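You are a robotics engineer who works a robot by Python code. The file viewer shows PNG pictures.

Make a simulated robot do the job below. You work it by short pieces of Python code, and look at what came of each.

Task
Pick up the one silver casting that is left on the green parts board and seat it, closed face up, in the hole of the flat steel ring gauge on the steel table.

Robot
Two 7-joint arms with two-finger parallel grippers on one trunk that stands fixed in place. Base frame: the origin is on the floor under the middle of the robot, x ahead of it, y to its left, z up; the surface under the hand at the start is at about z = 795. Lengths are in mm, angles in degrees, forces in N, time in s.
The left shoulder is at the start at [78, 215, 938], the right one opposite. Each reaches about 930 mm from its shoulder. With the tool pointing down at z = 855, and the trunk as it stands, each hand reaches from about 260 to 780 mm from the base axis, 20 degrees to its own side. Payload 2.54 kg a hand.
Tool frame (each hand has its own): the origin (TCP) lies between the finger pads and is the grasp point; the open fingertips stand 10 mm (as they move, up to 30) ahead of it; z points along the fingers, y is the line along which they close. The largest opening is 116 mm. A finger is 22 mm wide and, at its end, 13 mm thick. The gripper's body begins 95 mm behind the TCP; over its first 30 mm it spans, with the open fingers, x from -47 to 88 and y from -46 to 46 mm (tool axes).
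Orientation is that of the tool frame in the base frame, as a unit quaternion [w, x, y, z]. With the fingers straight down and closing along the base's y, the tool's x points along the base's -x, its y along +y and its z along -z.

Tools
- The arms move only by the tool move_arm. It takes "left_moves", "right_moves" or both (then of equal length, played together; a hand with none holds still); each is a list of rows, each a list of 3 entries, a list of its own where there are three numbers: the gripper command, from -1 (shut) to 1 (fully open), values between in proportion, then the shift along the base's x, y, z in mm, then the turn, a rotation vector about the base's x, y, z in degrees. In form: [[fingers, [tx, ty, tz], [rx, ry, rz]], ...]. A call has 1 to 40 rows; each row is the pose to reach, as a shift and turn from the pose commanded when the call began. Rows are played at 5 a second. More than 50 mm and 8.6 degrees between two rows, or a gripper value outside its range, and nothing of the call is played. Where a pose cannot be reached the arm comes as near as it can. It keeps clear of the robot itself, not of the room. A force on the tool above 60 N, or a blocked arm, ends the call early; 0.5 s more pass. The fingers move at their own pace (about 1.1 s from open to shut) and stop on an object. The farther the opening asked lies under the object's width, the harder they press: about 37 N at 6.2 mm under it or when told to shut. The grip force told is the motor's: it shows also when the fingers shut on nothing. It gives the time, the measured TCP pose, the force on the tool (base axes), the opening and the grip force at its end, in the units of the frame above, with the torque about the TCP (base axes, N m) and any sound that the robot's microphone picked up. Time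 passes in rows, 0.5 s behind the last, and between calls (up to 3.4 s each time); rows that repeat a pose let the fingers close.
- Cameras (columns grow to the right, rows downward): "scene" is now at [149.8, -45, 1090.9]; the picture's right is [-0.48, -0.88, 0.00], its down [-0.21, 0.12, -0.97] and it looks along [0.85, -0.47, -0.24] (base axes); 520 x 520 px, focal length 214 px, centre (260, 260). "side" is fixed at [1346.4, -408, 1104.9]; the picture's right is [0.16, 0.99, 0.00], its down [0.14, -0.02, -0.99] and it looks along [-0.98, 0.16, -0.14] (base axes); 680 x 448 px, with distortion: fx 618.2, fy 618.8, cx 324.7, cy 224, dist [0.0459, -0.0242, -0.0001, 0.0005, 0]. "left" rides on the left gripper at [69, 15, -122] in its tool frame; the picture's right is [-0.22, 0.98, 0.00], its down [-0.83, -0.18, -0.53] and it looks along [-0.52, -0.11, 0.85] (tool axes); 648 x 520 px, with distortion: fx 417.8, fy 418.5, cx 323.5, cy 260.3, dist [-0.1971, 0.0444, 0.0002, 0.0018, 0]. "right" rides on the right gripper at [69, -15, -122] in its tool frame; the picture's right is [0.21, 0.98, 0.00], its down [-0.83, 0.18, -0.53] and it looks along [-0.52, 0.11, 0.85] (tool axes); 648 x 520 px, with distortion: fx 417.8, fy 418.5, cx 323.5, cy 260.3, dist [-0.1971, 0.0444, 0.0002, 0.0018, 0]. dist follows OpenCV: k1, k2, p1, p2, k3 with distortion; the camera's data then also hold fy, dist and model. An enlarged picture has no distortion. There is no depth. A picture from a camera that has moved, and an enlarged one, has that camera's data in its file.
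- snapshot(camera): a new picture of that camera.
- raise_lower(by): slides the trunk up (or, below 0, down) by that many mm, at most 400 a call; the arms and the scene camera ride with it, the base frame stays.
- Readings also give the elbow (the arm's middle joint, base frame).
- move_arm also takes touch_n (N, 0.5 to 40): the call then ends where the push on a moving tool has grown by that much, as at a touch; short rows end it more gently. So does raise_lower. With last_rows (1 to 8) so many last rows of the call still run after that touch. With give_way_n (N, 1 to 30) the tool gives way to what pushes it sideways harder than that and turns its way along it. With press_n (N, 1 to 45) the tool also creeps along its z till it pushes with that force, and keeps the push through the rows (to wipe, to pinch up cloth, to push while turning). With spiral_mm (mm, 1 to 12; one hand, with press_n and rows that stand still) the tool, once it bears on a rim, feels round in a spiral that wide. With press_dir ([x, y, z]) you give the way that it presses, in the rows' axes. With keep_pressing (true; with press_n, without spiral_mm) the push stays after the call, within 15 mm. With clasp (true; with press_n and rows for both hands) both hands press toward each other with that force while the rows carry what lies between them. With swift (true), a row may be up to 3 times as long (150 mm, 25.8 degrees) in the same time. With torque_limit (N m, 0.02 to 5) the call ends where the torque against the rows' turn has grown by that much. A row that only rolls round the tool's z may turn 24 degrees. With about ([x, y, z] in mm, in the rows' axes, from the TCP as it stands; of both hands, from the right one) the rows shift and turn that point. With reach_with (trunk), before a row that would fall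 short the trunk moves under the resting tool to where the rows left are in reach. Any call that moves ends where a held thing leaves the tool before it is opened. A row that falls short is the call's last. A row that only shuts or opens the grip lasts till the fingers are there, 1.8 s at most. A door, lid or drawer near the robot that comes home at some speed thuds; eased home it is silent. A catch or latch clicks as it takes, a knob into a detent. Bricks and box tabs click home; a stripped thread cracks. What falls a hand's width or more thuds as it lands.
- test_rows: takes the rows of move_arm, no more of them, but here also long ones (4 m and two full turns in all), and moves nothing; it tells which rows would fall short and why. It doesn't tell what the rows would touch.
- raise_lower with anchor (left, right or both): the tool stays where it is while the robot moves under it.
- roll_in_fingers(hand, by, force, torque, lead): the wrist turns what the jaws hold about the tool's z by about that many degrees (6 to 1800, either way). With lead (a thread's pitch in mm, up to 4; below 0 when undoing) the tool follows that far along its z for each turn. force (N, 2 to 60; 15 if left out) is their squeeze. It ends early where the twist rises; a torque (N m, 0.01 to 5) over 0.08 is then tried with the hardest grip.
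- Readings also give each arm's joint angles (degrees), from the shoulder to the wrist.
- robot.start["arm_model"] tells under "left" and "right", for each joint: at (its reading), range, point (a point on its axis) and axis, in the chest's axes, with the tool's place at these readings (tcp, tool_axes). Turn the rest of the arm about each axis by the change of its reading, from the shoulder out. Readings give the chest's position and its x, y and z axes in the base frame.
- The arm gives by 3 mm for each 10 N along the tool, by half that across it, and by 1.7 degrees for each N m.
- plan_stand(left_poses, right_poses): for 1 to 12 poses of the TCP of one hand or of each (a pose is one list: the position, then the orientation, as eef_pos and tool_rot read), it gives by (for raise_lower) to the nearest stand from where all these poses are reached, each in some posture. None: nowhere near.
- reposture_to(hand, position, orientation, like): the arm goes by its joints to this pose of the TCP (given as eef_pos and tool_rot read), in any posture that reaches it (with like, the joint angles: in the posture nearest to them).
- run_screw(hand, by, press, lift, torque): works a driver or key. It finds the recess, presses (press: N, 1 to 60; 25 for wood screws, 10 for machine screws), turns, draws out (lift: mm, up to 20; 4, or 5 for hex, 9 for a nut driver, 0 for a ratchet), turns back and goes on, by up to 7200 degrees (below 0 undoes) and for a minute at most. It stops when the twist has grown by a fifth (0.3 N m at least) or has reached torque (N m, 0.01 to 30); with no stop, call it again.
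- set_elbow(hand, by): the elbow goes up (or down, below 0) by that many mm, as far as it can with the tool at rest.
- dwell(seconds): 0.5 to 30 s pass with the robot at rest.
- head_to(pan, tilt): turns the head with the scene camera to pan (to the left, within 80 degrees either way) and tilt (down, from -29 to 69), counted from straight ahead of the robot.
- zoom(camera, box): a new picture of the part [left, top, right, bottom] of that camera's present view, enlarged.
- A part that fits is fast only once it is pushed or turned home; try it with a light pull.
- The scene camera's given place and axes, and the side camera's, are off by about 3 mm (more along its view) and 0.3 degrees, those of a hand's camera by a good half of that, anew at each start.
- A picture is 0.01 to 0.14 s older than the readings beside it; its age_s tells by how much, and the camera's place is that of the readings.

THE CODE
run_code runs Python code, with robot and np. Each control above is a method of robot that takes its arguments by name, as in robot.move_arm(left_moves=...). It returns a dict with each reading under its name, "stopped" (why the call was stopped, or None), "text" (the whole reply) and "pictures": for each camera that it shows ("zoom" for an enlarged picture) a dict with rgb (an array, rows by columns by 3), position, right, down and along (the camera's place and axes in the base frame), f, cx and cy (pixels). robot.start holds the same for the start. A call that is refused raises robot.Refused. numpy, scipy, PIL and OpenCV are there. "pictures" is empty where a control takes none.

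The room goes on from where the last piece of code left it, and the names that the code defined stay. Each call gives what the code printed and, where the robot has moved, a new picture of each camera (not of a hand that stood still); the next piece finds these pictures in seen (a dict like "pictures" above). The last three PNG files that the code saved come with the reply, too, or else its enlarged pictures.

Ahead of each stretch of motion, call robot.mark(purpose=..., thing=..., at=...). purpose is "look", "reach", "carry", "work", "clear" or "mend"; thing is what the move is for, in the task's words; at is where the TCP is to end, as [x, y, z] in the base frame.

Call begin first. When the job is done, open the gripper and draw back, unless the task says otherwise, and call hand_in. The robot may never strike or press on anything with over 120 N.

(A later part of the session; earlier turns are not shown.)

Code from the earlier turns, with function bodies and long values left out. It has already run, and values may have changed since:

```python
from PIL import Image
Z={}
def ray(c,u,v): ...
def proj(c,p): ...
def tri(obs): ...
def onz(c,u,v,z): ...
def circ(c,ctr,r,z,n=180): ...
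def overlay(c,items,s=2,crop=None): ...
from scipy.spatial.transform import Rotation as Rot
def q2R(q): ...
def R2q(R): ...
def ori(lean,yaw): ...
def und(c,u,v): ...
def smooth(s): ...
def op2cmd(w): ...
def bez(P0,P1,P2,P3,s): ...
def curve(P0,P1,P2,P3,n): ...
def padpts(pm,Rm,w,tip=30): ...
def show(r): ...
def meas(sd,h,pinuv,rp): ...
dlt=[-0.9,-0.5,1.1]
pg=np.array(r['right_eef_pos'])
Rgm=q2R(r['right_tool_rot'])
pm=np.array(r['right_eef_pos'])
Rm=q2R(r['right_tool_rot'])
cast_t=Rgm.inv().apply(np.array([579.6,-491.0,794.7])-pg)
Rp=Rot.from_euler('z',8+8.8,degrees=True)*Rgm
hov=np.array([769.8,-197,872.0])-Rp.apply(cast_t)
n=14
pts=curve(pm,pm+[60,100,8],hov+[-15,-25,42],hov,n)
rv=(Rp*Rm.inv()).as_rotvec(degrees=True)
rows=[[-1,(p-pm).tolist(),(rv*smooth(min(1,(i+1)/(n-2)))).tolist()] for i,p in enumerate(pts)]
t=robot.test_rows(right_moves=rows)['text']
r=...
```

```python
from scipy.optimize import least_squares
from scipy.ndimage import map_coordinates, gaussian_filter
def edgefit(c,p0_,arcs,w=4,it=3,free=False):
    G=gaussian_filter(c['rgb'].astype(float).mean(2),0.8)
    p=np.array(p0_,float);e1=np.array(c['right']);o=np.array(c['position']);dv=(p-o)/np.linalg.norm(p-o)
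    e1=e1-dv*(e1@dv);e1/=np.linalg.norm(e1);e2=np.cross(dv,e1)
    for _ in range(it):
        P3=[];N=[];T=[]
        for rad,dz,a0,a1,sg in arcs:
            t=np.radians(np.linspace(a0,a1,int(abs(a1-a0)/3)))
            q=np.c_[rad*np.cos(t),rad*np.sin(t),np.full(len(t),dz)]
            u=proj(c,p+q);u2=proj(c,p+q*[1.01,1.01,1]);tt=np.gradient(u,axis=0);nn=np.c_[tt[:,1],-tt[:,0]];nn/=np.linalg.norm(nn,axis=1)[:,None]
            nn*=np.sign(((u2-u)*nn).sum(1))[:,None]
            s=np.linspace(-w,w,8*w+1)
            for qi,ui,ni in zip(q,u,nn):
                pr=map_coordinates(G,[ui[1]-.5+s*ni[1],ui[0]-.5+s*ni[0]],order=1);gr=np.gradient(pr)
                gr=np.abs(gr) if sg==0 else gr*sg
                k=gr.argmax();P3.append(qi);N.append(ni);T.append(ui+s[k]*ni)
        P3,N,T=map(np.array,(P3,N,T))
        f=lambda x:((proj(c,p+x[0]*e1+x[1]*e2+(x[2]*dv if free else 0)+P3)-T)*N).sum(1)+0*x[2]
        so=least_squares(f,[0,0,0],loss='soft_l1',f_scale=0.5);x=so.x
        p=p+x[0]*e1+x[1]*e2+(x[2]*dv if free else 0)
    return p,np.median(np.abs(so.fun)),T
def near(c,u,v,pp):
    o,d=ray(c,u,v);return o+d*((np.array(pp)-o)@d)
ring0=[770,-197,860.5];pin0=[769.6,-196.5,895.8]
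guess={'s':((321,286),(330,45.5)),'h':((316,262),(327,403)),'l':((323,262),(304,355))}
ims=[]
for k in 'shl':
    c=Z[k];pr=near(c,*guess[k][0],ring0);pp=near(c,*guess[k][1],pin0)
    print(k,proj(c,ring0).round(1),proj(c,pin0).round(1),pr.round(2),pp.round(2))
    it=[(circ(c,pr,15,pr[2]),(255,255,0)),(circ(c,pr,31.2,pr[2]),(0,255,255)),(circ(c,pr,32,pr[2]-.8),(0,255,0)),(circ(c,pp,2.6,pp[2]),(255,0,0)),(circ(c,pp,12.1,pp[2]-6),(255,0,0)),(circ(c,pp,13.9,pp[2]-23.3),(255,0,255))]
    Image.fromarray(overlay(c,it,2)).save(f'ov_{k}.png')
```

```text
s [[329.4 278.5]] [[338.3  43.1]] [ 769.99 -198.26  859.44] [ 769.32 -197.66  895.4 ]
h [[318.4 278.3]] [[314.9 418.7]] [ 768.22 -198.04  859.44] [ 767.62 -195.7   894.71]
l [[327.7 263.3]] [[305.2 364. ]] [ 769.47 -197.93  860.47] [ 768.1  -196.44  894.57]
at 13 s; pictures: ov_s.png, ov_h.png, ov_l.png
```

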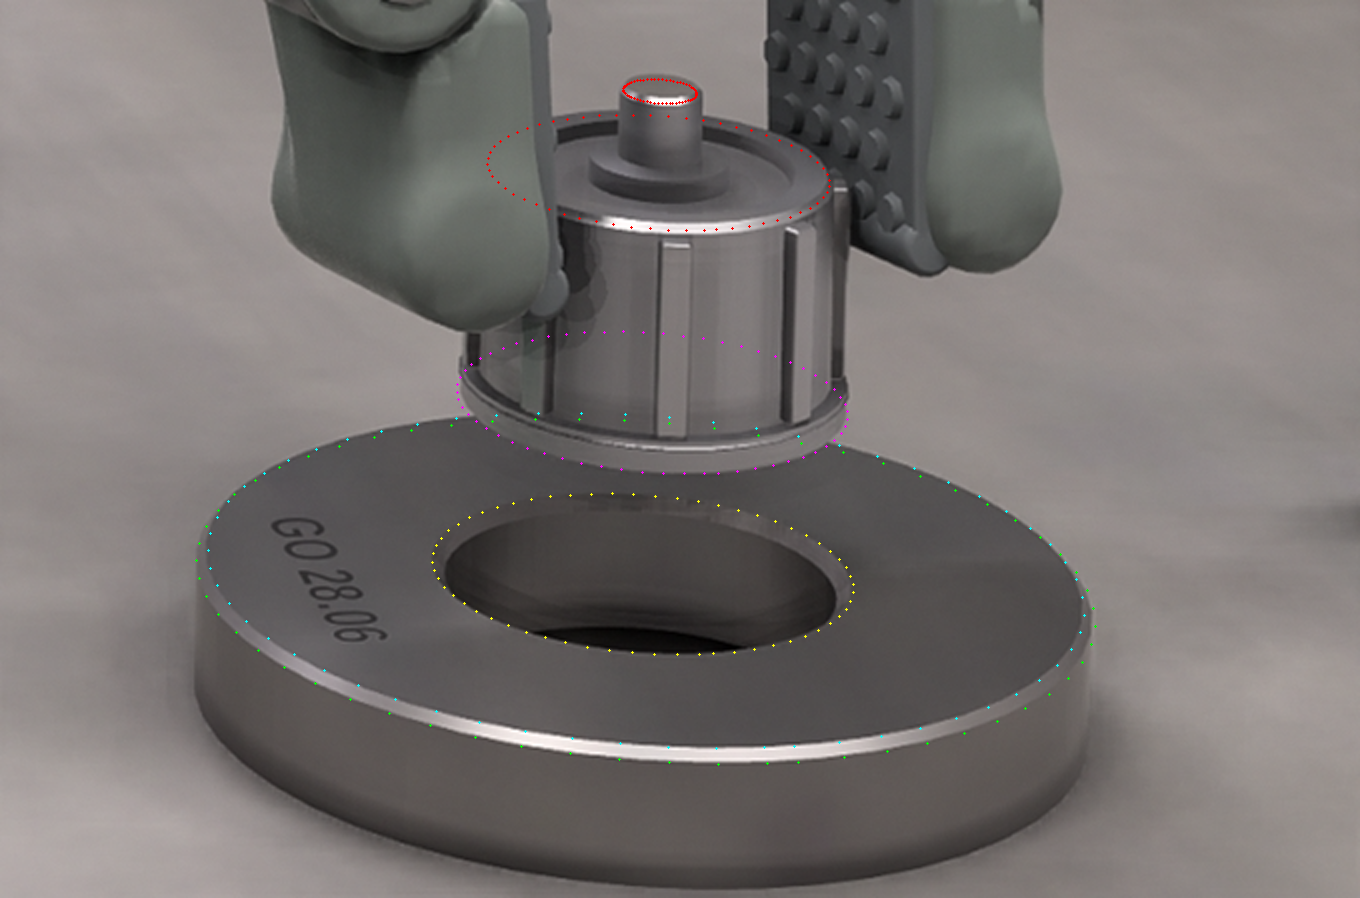

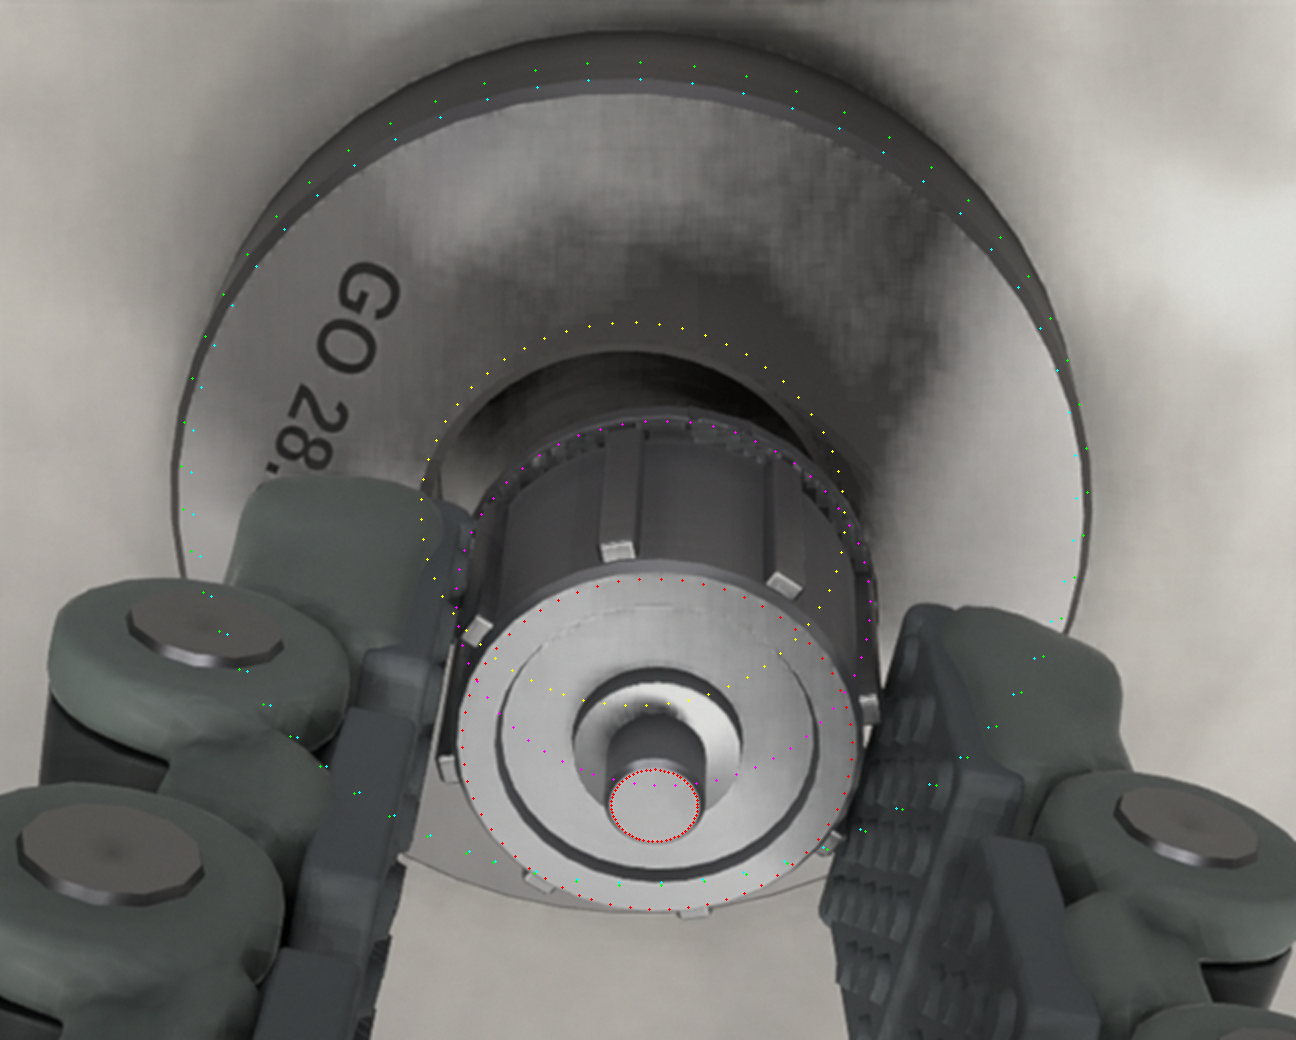

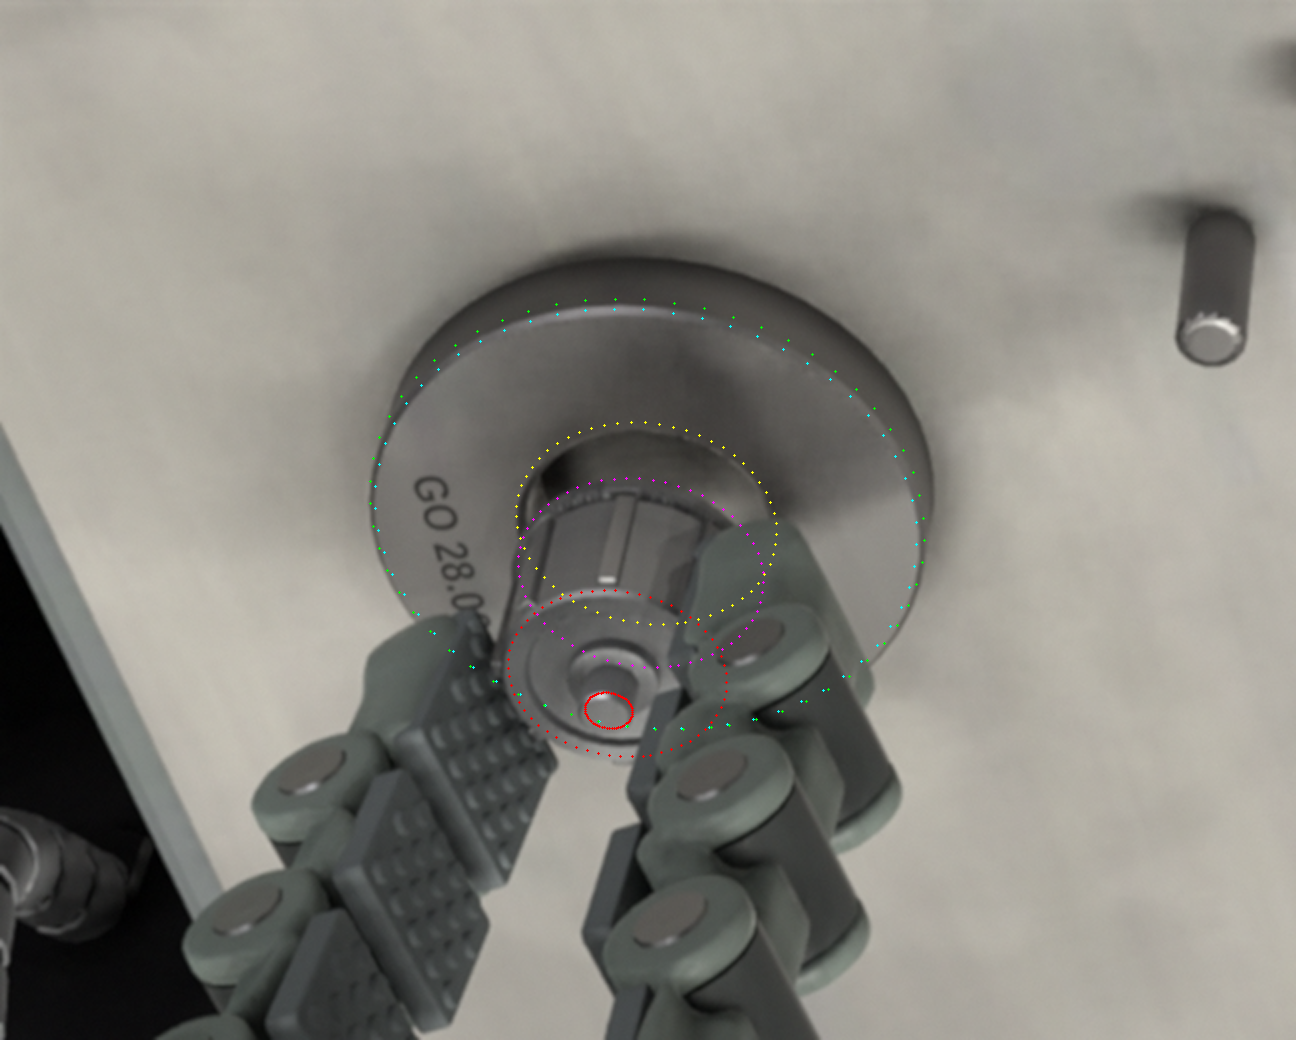

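```python
c=Z['h'];pr=near(c,316,269,[768,-198,863])
prh,e,T1=edgefit(c,pr,[(31.2,0,105,270,0),(31.2,0,-20,35,-1),(15,0,160,235,0)],w=2,it=4,free=True);print('h ring',prh.round(2),e)
pp=near(c,327,403,[767,-195.7,897.5])
pph,e,T2=edgefit(c,pp,[(2.6,0,0,360,-1),(12.1,-6,0,360,-1)],w=2,it=4,free=True);print('h pin',pph.round(2),e)
it=[(circ(c,prh,15,prh[2]),(255,255,0)),(circ(c,prh,31.2,prh[2]),(0,255,255)),(circ(c,pph,2.6,pph[2]),(255,0,0)),(circ(c,pph,12.1,pph[2]-6),(255,0,0)),(circ(c,pph,13.9,pph[2]-23.3),(255,0,255))]
Image.fromarray(overlay(c,it,2)).save('ov_h.png')
c=Z['s'];pr=near(c,321,286,ring0)
prs,e,_=edgefit(c,pr,[(31.2,0,-80,50,0),(15,0,0,360,0),(31.2,0,205,260,0),(31.2,0,90,125,0)],w=2,it=4);print('s ring',prs.round(2),e)
pp=near(c,330,45,pin0)
pps,e,_=edgefit(c,pp,[(13.85,-23.3,-100,60,0),(12.1,-6,-30,60,0),(12.1,-6,90,150,0)],w=2,it=4);print('s pin',pps.round(2),e)
it=[(circ(c,prs,15,prs[2]),(255,255,0)),(circ(c,prs,31.2,prs[2]),(0,255,255)),(circ(c,pps,2.6,pps[2]),(255,0,0)),(circ(c,pps,12.1,pps[2]-6),(255,0,0)),(circ(c,pps,13.85,pps[2]-23.3),(255,0,255))]
Image.fromarray(overlay(c,it,2)).save('ov_s.png')
print('rel hand',(prh-pph).round(2),'rel side',(prs-pps).round(2))
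# combine: each view fixes the offset across its line of sight
A=np.zeros((3,3));b=np.zeros(3)
for c,a_,b_ in ((Z['h'],prh,pph),(Z['s'],prs,pps)):
    dv=a_-np.array(c['position']);dv/=np.linalg.norm(dv);M=np.eye(3)-np.outer(dv,dv);A+=M;b+=M@(a_-b_)
D=np.linalg.solve(A,b);print('ring - pin',D.round(2))
```

```text
h ring [ 767.77 -198.28  863.75] 0.2881391909687274
h pin [ 765.65 -196.32  897.7 ] 0.2487829899250265
s ring [ 769.94 -198.37  859.46] 0.24984457745782052
s pin [ 769.47 -197.29  895.38] 1.1148772324731098
rel hand [  2.12  -1.95 -33.95] rel side [  0.48  -1.09 -35.92]
ring - pin [  2.64  -1.83 -34.99]
at 13 s; pictures: ov_h.png, ov_s.png
```

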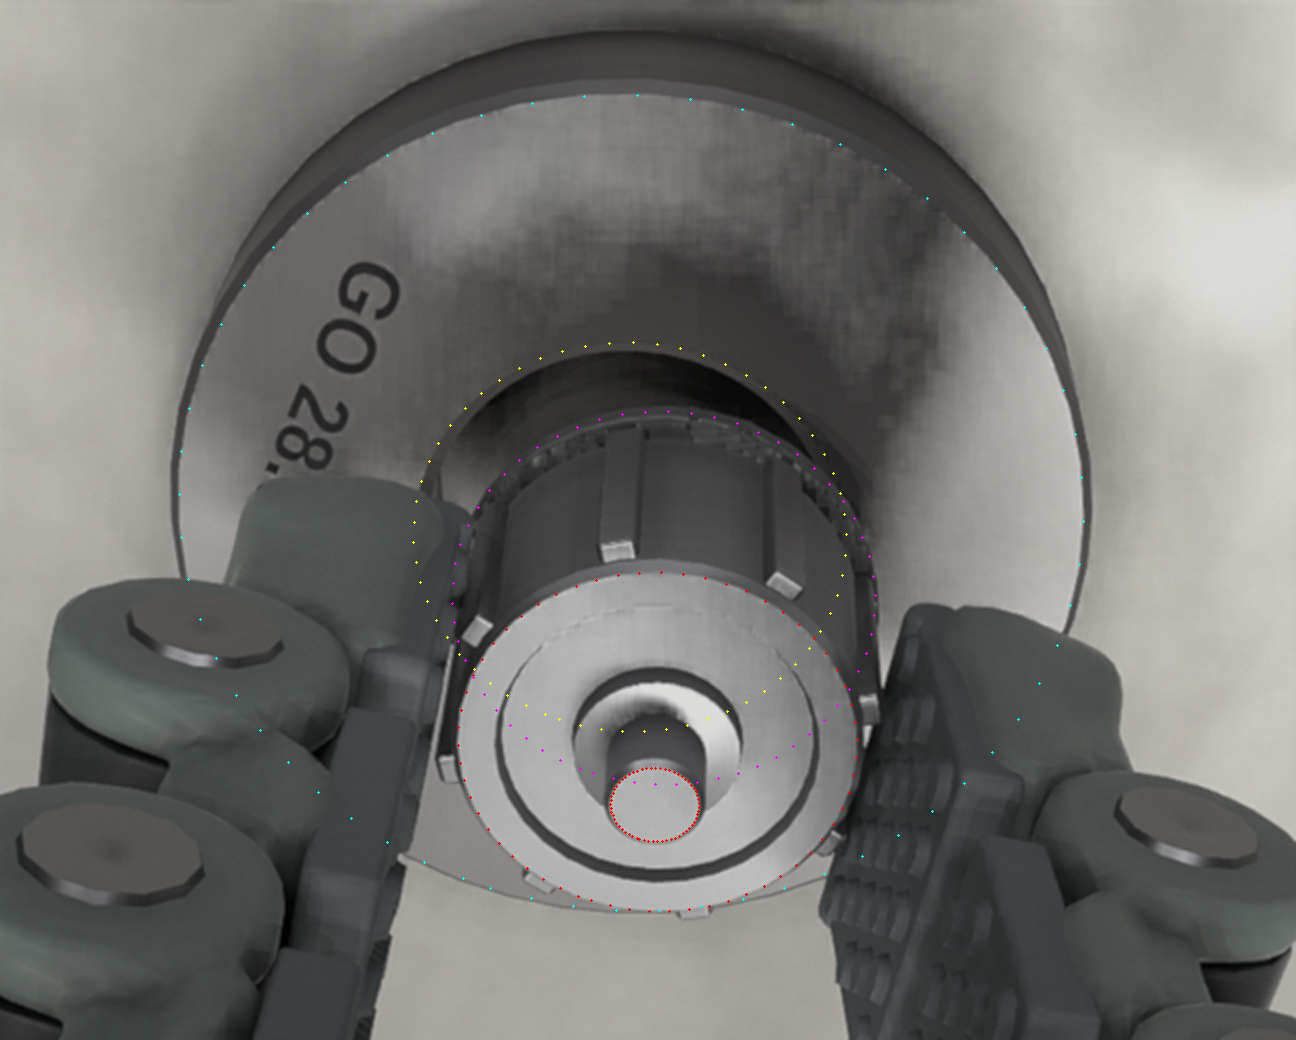

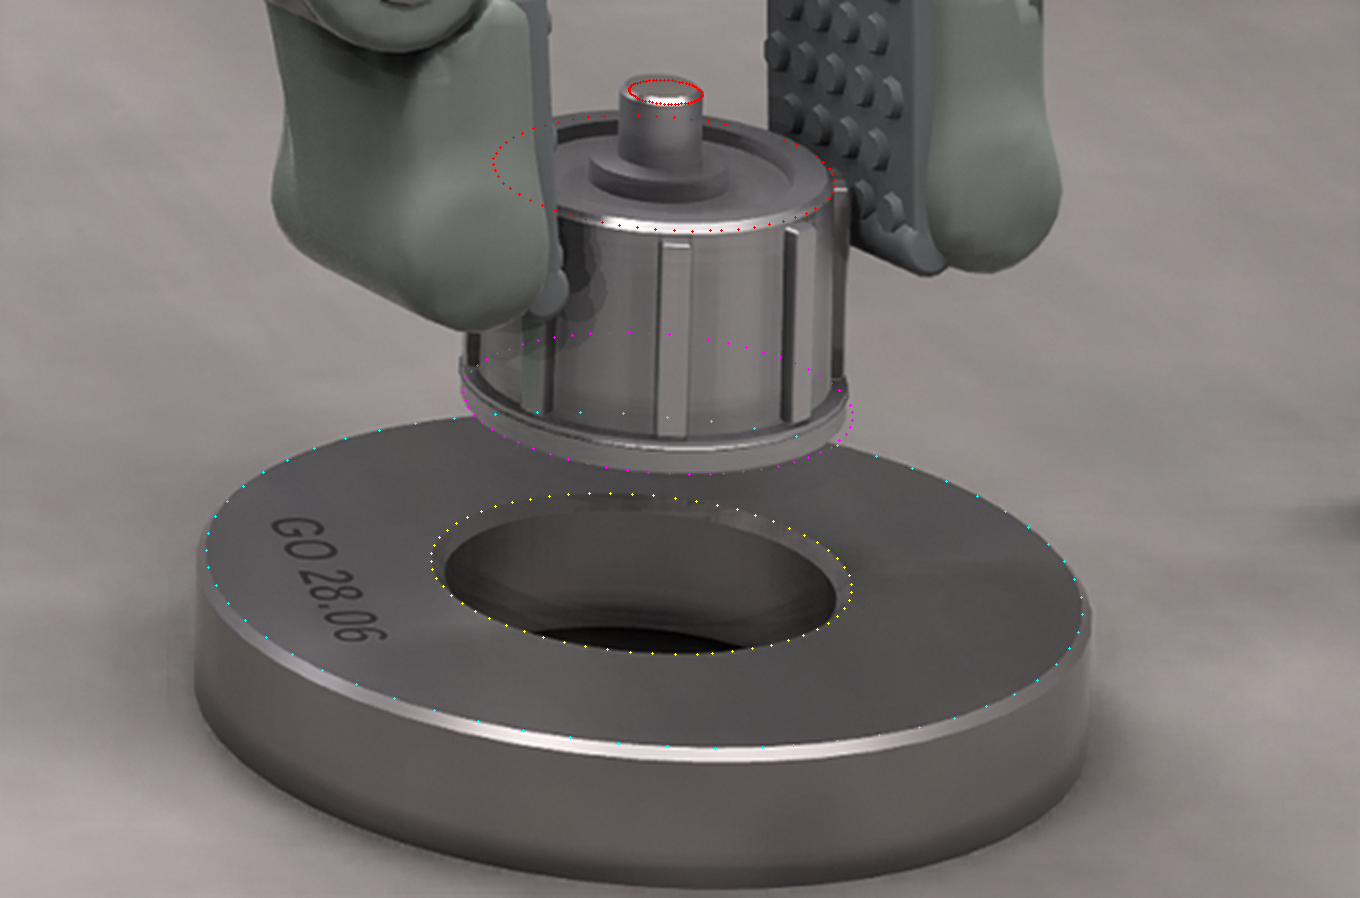

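```python
p_h=np.array(r['right_eef_pos']);R_h=q2R(r['right_tool_rot'])
ringpos_tcp=p_h+np.array([2.7,-1.75,-11.8])   # TCP when the foot is level with the gauge's top, centred
dl=np.array([2.7,-1.75,-8.8])
robot.mark(purpose='carry',thing='silver casting',at=(p_h+dl).tolist())
r=robot.move_arm(right_moves=[[-1,(dl*[a,a,b]).tolist(),[0,0,0]] for a,b in ((.5,.3),(.9,.7),(1,1))],touch_n=4);show(r)
print('to go',(ringpos_tcp-np.array(r['right_eef_pos'])).round(2))
Z['s']=robot.zoom(camera='side',box=[394,338,490,402])['pictures']['zoom']
Z['h']=robot.zoom(camera='right',box=[225,100,425,260])['pictures']['zoom']
Z['l']=robot.zoom(camera='left',box=[210,270,290,350])['pictures']['zoom']
```

```text
{'clock': 14.3, 'stopped': None, 'right_eef_pos': [768.9, -197.6, 901.3], 'right_tool_rot': [0.06, -0.068, 0.996, 0.002], 'right_contact_force': [-0.2, -0.2, -0.8], 'right_ft_torque': [-0.03, -0.02, 0.0], 'right_opening': 27.1, 'right_gripper_force': 37.0, 'right_joint angles': [104.9, -17.2, 112.6, 35.0, 69.7, 85.3, 156.7], 'chest position': [47.3, 0.5, 1038.4]}
["right joints allow a turn about the tool's z of: [10.0, -330.0]"]
to go [-0.2  -0.25  0.1 ]
at 14 s; pictures: scene, right, side, 088_zoom.png, 089_zoom.png, 090_zoom.png
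```

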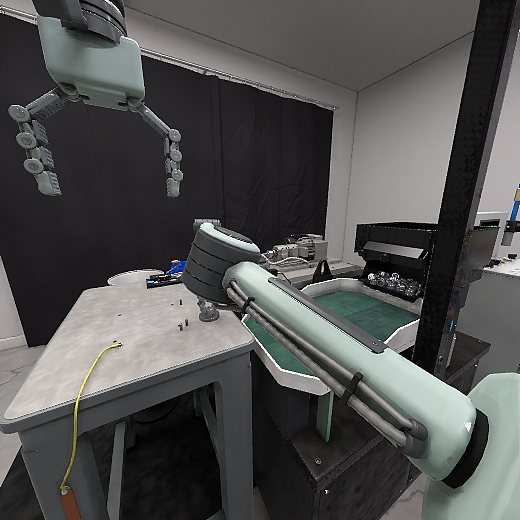

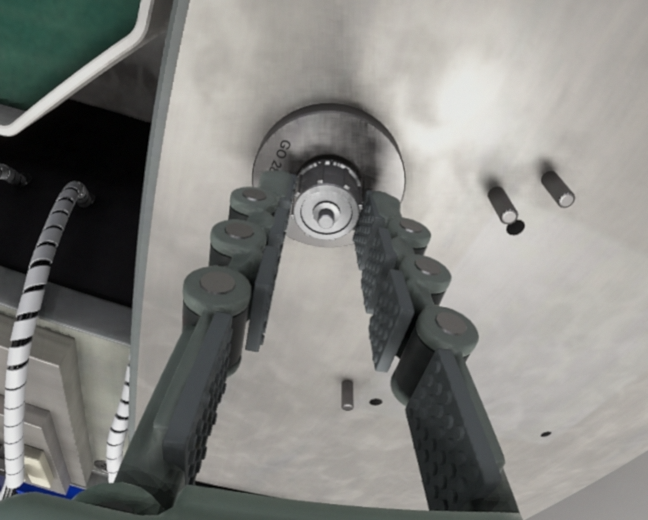

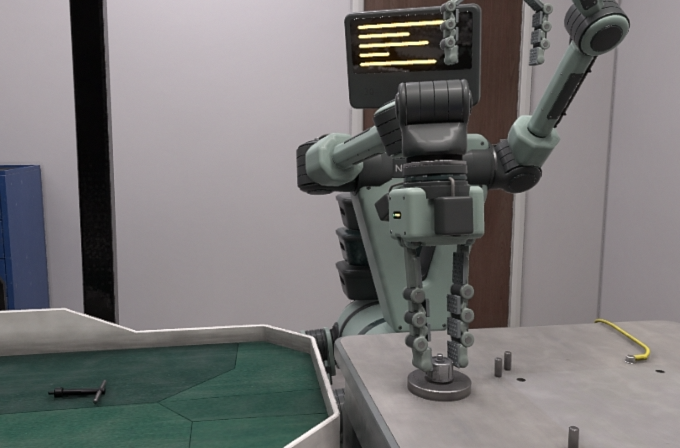

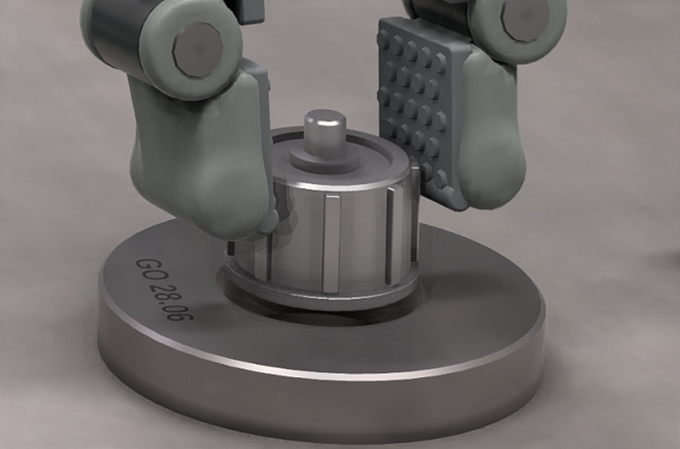

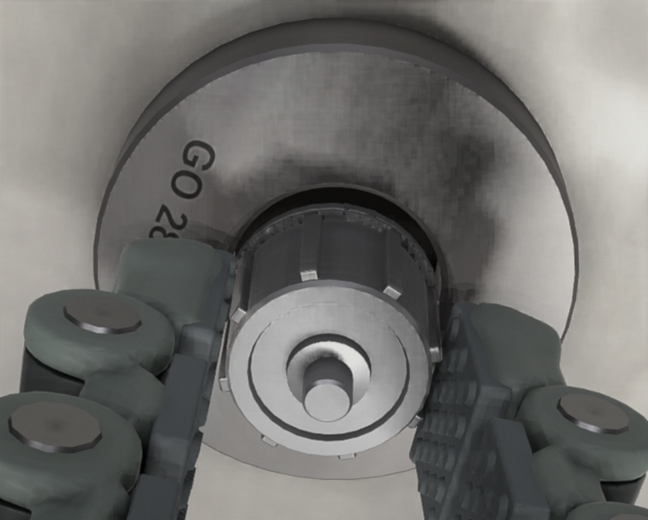

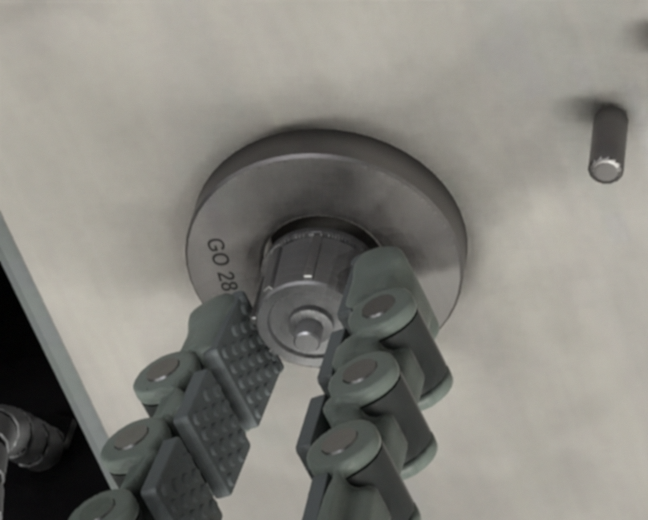

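```python
c=Z['h'];pr=near(c,336,278,[768,-198,863])
prh,e,T1=edgefit(c,pr,[(31.2,0,105,270,0),(31.2,0,-20,35,-1)],w=4,it=2,free=True)
prh,e,T1=edgefit(c,prh,[(31.2,0,105,270,0),(31.2,0,-20,35,-1)],w=2,it=3,free=True);print('h ring',prh.round(2),e)
pp=near(c,327,403,pph+[2.9,-1.5,-11])
pph2,e,T2=edgefit(c,pp,[(2.6,0,0,360,-1),(12.1,-6,0,360,-1)],w=2,it=4,free=True);print('h pin',pph2.round(2),e)
it=[(circ(c,prh,14.03,prh[2]-1),(255,255,0)),(circ(c,prh,31.2,prh[2]),(0,255,255)),(circ(c,pph2,2.6,pph2[2]),(255,0,0)),(circ(c,pph2,12.1,pph2[2]-6),(255,0,0)),(circ(c,pph2,13.9,pph2[2]-23.3),(255,0,255))]
Image.fromarray(overlay(c,it,2)).save('ov_h.png')
c=Z['s'];prs=np.array([769.96,-198.3,859.45]);pps=near(c,325,117,[770,-198.3,885])
it=[(circ(c,prs,15,prs[2]),(255,255,0)),(circ(c,prs,31.2,prs[2]),(0,255,255)),(circ(c,pps,2.6,pps[2]),(255,0,0)),(circ(c,pps,12.1,pps[2]-6),(255,0,0)),(circ(c,pps,13.85,pps[2]-23.3),(255,0,255))]
Image.fromarray(overlay(c,it,2)).save('ov_s.png')
print('rel hand',(prh-pph2).round(2),'rel side',(prs-pps).round(2))
A=np.zeros((3,3));b=np.zeros(3)
for c,a_,b_ in ((Z['h'],prh,pph2),(Z['s'],prs,pps)):
    dv=a_-np.array(c['position']);dv/=np.linalg.norm(dv);M=np.eye(3)-np.outer(dv,dv);A+=M;b+=M@(a_-b_)
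D=np.linalg.solve(A,b);print('ring - pin',D.round(2), Z['h']['position'])
```

```text
h ring [ 767.79 -197.66  860.49] 1.0170612149251501
h pin [ 769.68 -197.5   886.94] 0.24698007621608595
rel hand [ -1.89  -0.16 -26.45] rel side [ -0.03   0.06 -25.51]
ring - pin [ -1.79   0.25 -26.34] [ 688.5 -224.3 1014.5]
at 14 s; pictures: ov_h.png, ov_s.png
```

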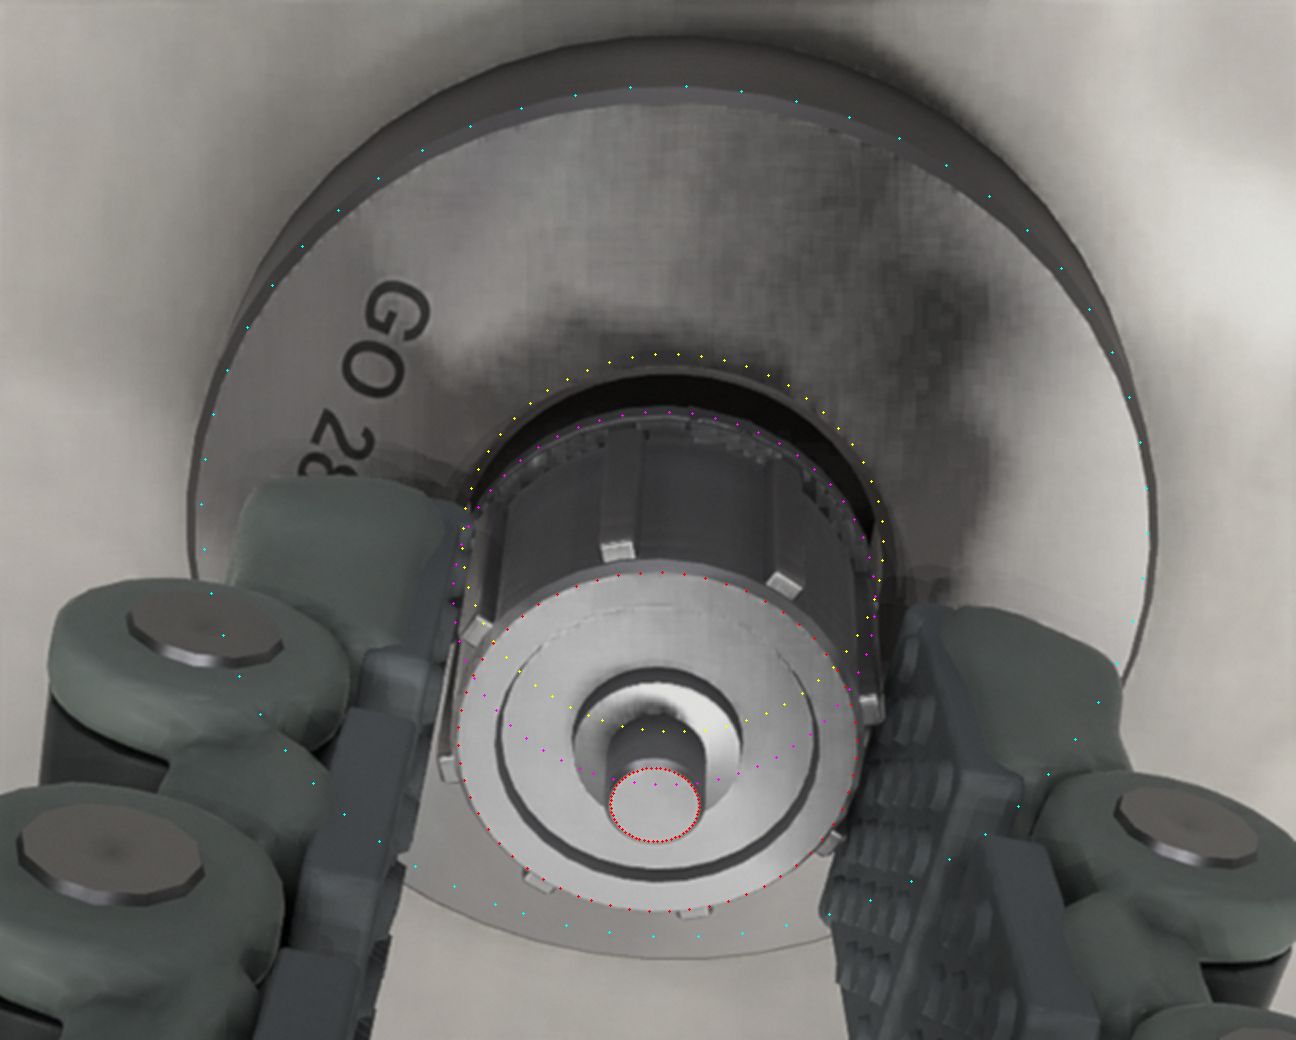

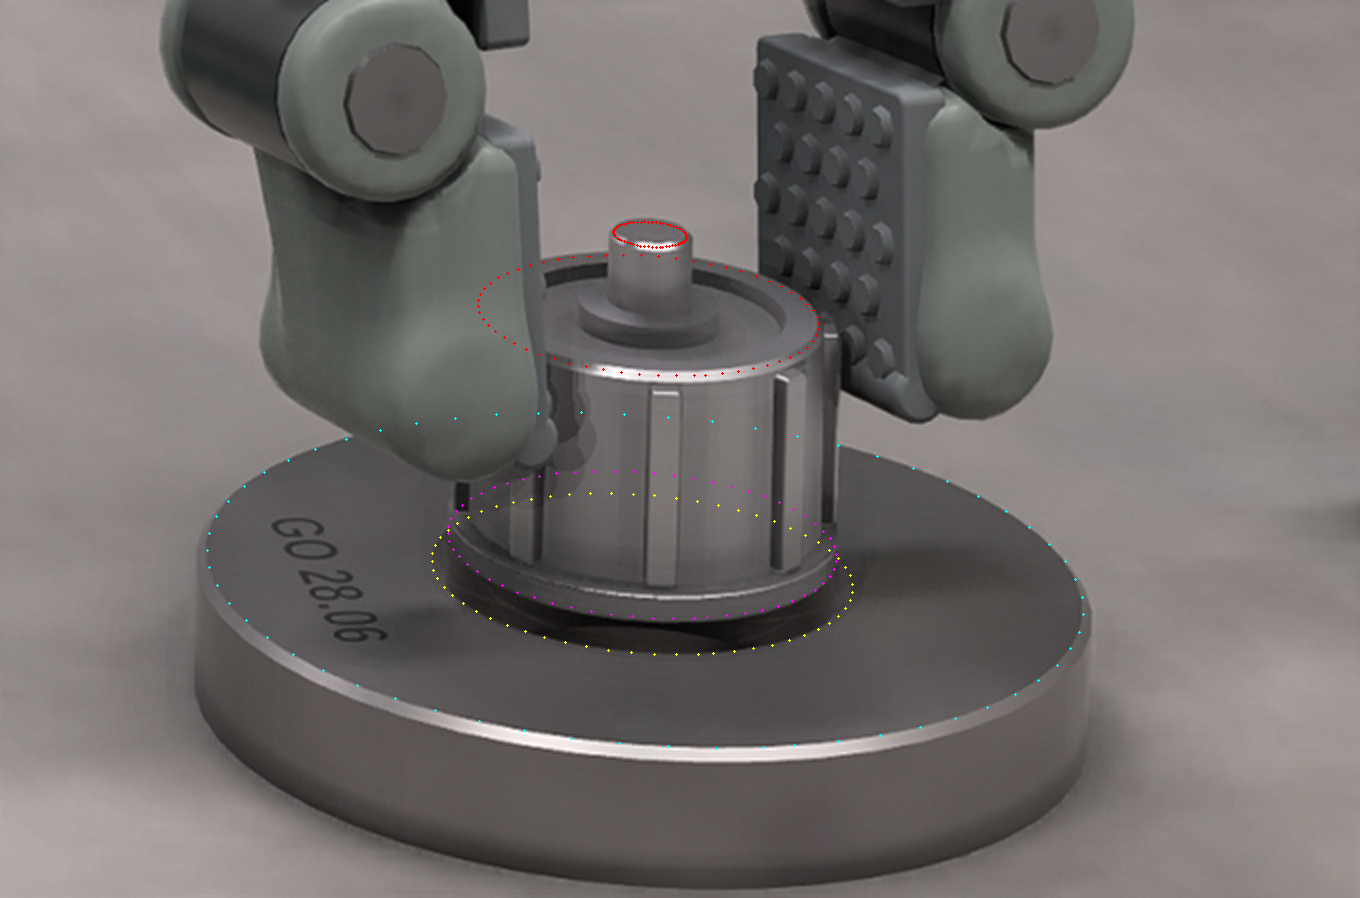

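```python
c=Z['h']
pts2=np.array([(665,103),(660,958),(197,540),(1148,540),(310,243),(1040,255),(480,915),(800,945)])/2
def f(p):
    out=[]
    for u,v in pts2:
        q=onz(c,u,v,p[2]);out.append(np.hypot(*(q[:2]-p[:2]))-31.2)
    return out
so=least_squares(f,[768,-198,862]);print(so.x,so.fun.round(2))
prh,e,T1=edgefit(c,so.x,[(31.2,0,105,270,0),(31.2,0,-20,35,-1)],w=2,it=3,free=True);print('h ring',prh.round(2),e)
it=[(circ(c,prh,14.03,prh[2]-1),(255,255,0)),(circ(c,prh,31.2,prh[2]),(0,255,255)),(circ(c,pph2,13.9,pph2[2]-23.3),(255,0,255))]
Image.fromarray(overlay(c,it,2)).save('ov_h.png')
print('rel hand',(prh-pph2).round(2),'rel side',(prs-pps).round(2))
A=np.zeros((3,3));b=np.zeros(3)
for c,a_,b_ in ((Z['h'],prh,pph2),(Z['s'],prs,pps)):
    dv=a_-np.array(c['position']);dv/=np.linalg.norm(dv);M=np.eye(3)-np.outer(dv,dv);A+=M;b+=M@(a_-b_)
D=np.linalg.solve(A,b);print('ring - pin',D.round(2))
```

```text
[ 767.8831164  -197.65673312  862.8514711 ] [-0.11  0.14 -0.08 -0.2   0.23  0.09 -0.31  0.24]
h ring [ 768.11 -197.66  862.52] 0.246509559260931
rel hand [ -1.56  -0.16 -24.42] rel side [ -0.03   0.06 -25.51]
ring - pin [ -0.77   0.21 -25.85]
at 14 s; pictures: ov_h.png
```

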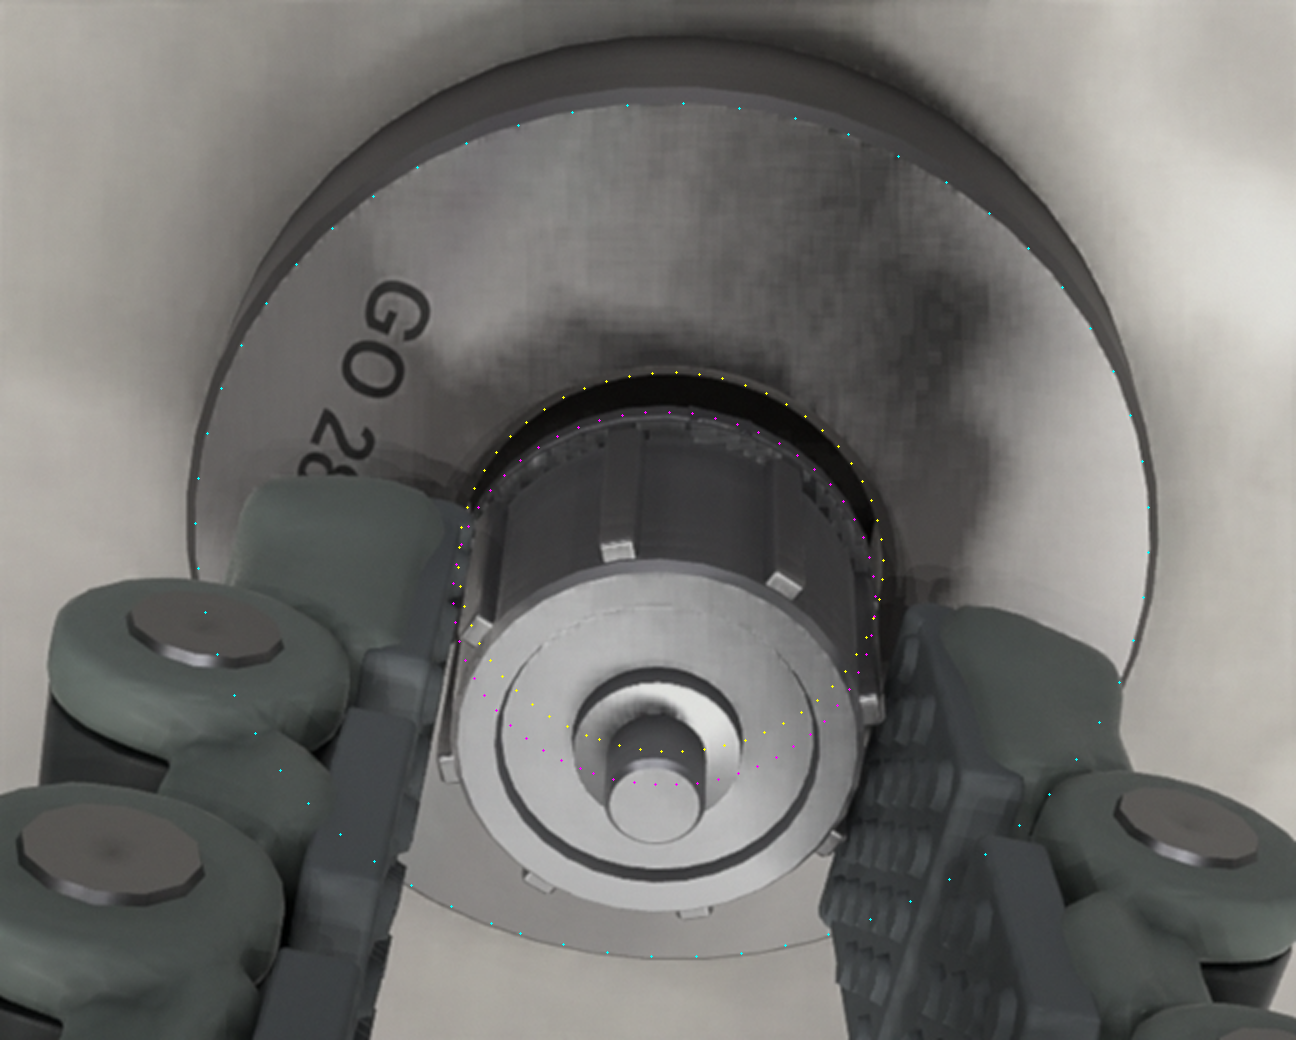

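```python
p1=np.array(r['right_eef_pos'])
robot.mark(purpose='carry',thing='silver casting',at=(p1+[-0.55,0.15,-12.5]).tolist())
r=robot.move_arm(right_moves=[[-1,[-0.55,0.15,-z],[0,0,0]] for z in (1.5,3,4.5,6.5,8.5,10.5,12,13.2,14.2)],touch_n=6);show(r)
print('moved',(np.array(r['right_eef_pos'])-p1).round(2))
Z['s']=robot.zoom(camera='side',box=[394,338,490,402])['pictures']['zoom']
Z['h']=robot.zoom(camera='right',box=[225,100,425,260])['pictures']['zoom']
```

```text
{'clock': 16.3, 'stopped': None, 'right_eef_pos': [766.5, -197.3, 890.5], 'right_tool_rot': [0.06, -0.068, 0.996, 0.003], 'right_contact_force': [1.0, 0.2, 3.4], 'right_ft_torque': [0.05, -0.01, -0.06], 'right_opening': 27.1, 'right_gripper_force': 36.4, 'right_joint angles': [104.3, -18.0, 112.8, 37.0, 70.1, 83.9, 155.7], 'chest position': [47.0, 0.5, 1038.5]}
["right joints allow a turn about the tool's z of: [10.0, -330.0]"]
moved [ -2.4   0.3 -10.8]
at 16 s; pictures: scene, right, side, 093_zoom.png, 094_zoom.png
```

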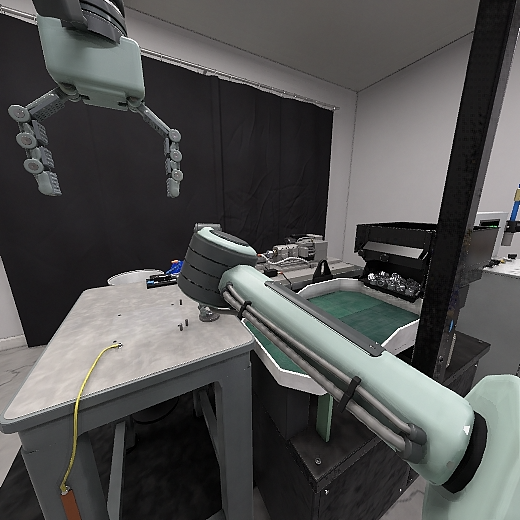

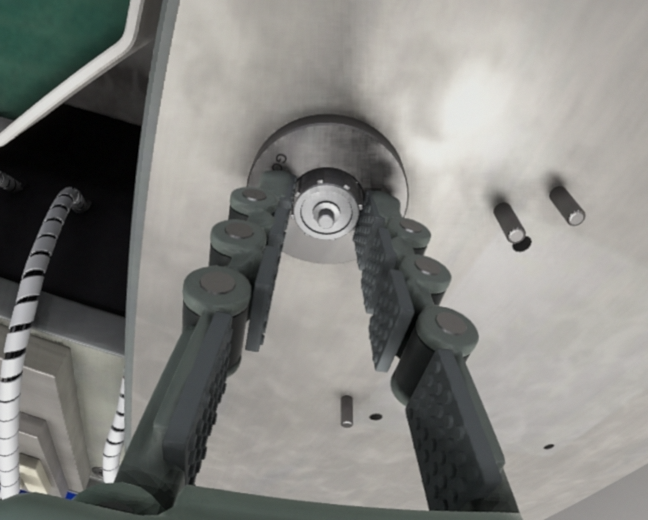

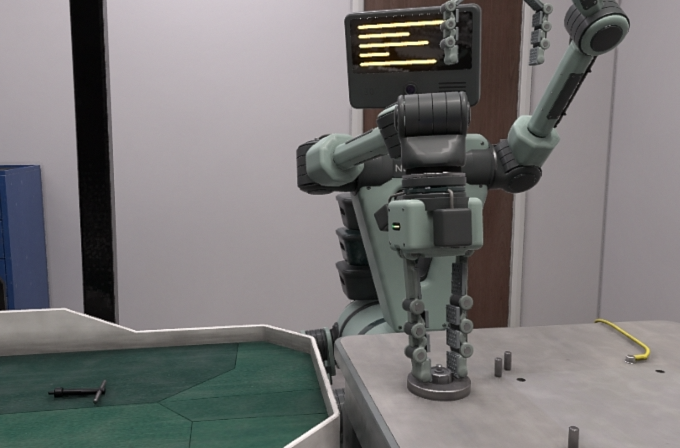

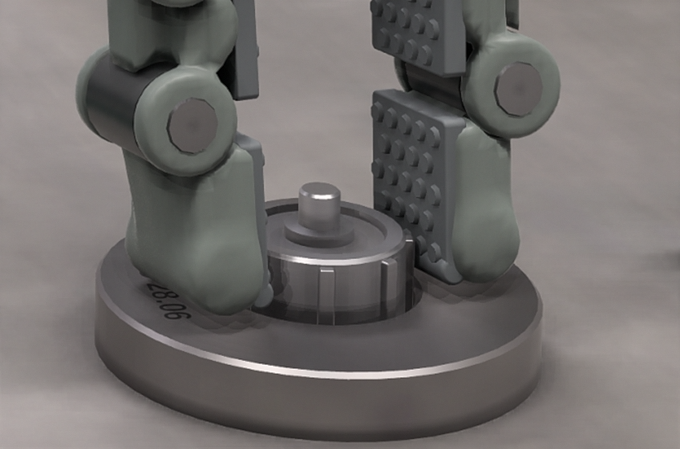

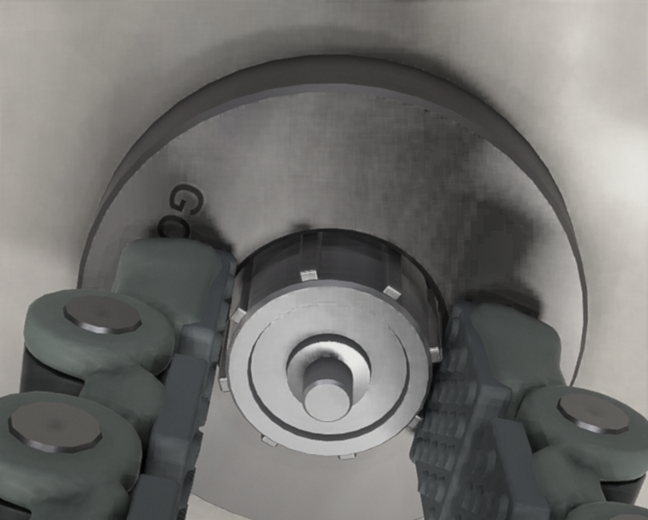

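```python
def depth(c,pinuv,name):
    pr=near(c,318.5,284.5,[769,-198.3,859.45])
    pr,e,_=edgefit(c,pr,[(31.2,0,-75,40,0)],w=2,it=4)
    o,d=ray(c,*proj(c,pr)[0]);pr=o+d*(859.45-o[2])/d[2]
    o,d=ray(c,*pinuv);t=((pr-o)[:2]@d[:2])/(d[:2]@d[:2]);pp=o+t*d
    print('ring',pr.round(2),e,'pin',pp.round(2),'pin above gauge top',(pp[2]-pr[2]).round(2))
    it=[(circ(c,pr,15,pr[2]),(255,255,0)),(circ(c,pr,31.2,pr[2]),(0,255,255)),(circ(c,pr,32,pr[2]-10),(0,255,0)),(circ(c,pp,2.6,pp[2]),(255,0,0)),(circ(c,pp,12.1,pp[2]-6),(255,0,0))]
    Image.fromarray(overlay(c,it,2)).save(name)
depth(Z['s'],(319,190),'ov_s.png')
```

```text
ring [ 769.37 -198.61  859.45] 0.035730471154537306 pin [ 769.32 -198.72  873.75] pin above gauge top 14.3
at 16 s; pictures: ov_s.png
```

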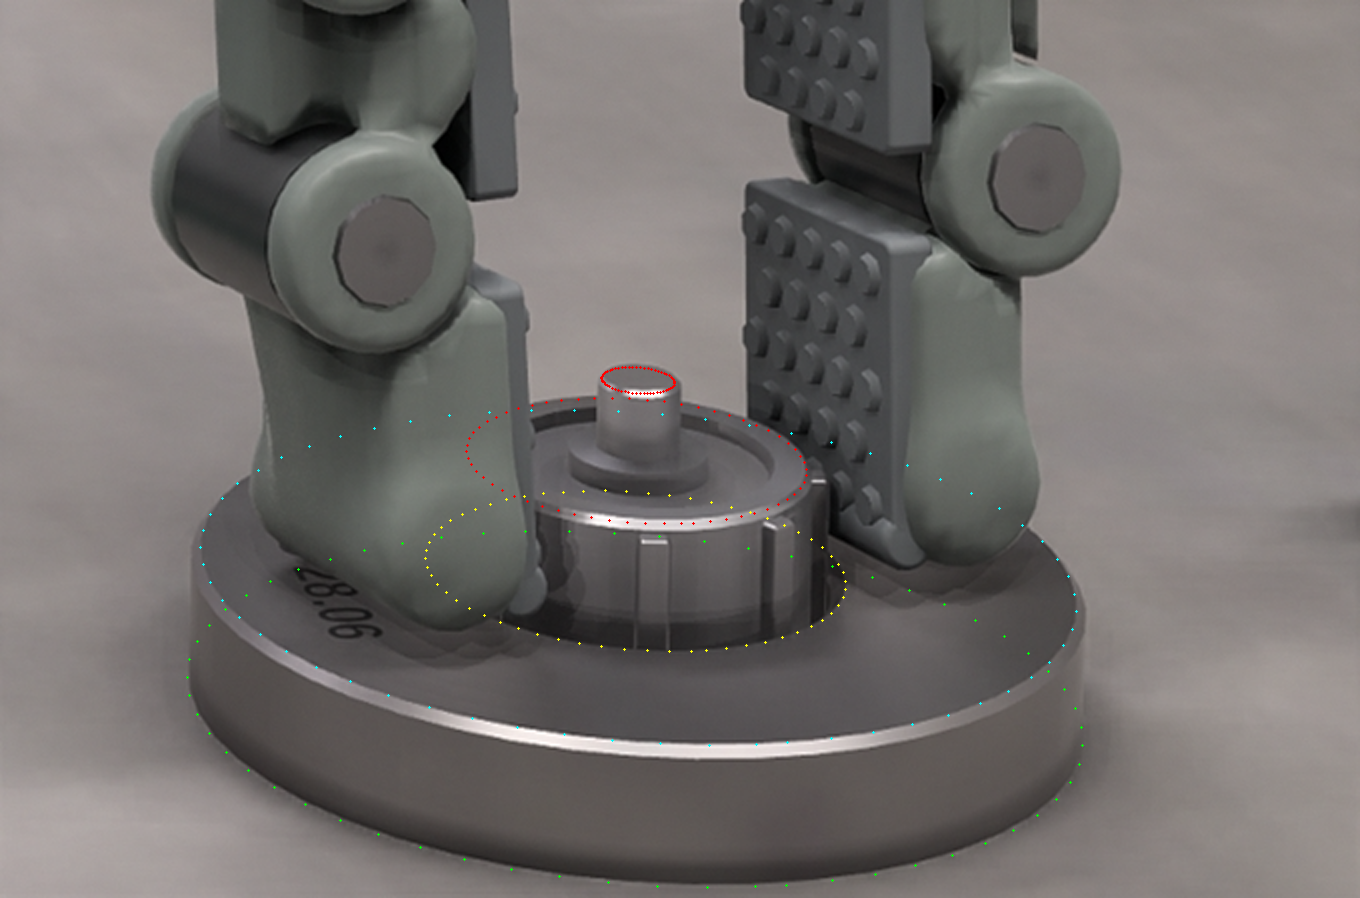

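```python
p2=np.array(r['right_eef_pos'])
robot.mark(purpose='clear',thing='silver casting',at=(p2+[0,0,4]).tolist())
r=robot.move_arm(right_moves=[[op2cmd(34),[0,0,0.8],[0,0,0]],[op2cmd(46),[0,0,1.2],[0,0,0]],[op2cmd(46),[0,0,1.5],[0,0,0]],[op2cmd(46),[0,0,4],[0,0,0]]]);show(r)
Z['s']=robot.zoom(camera='side',box=[394,338,490,402])['pictures']['zoom']
Z['h']=robot.zoom(camera='right',box=[225,100,425,260])['pictures']['zoom']
```

```text
{'clock': 18.3, 'stopped': None, 'right_eef_pos': [768.3, -198.9, 893.9], 'right_tool_rot': [0.06, -0.073, 0.996, 0.003], 'right_contact_force': [-0.3, 0.0, -0.3], 'right_ft_torque': [-0.01, -0.02, -0.02], 'right_opening': 46.0, 'right_gripper_force': 0.0, 'right_joint angles': [104.5, -17.9, 112.8, 36.8, 70.2, 84.1, 155.2], 'chest position': [47.1, 0.5, 1038.4]}
["right joints allow a turn about the tool's z of: [10.0, -330.0]"]
at 18 s; pictures: scene, right, side, 097_zoom.png, 098_zoom.png
```

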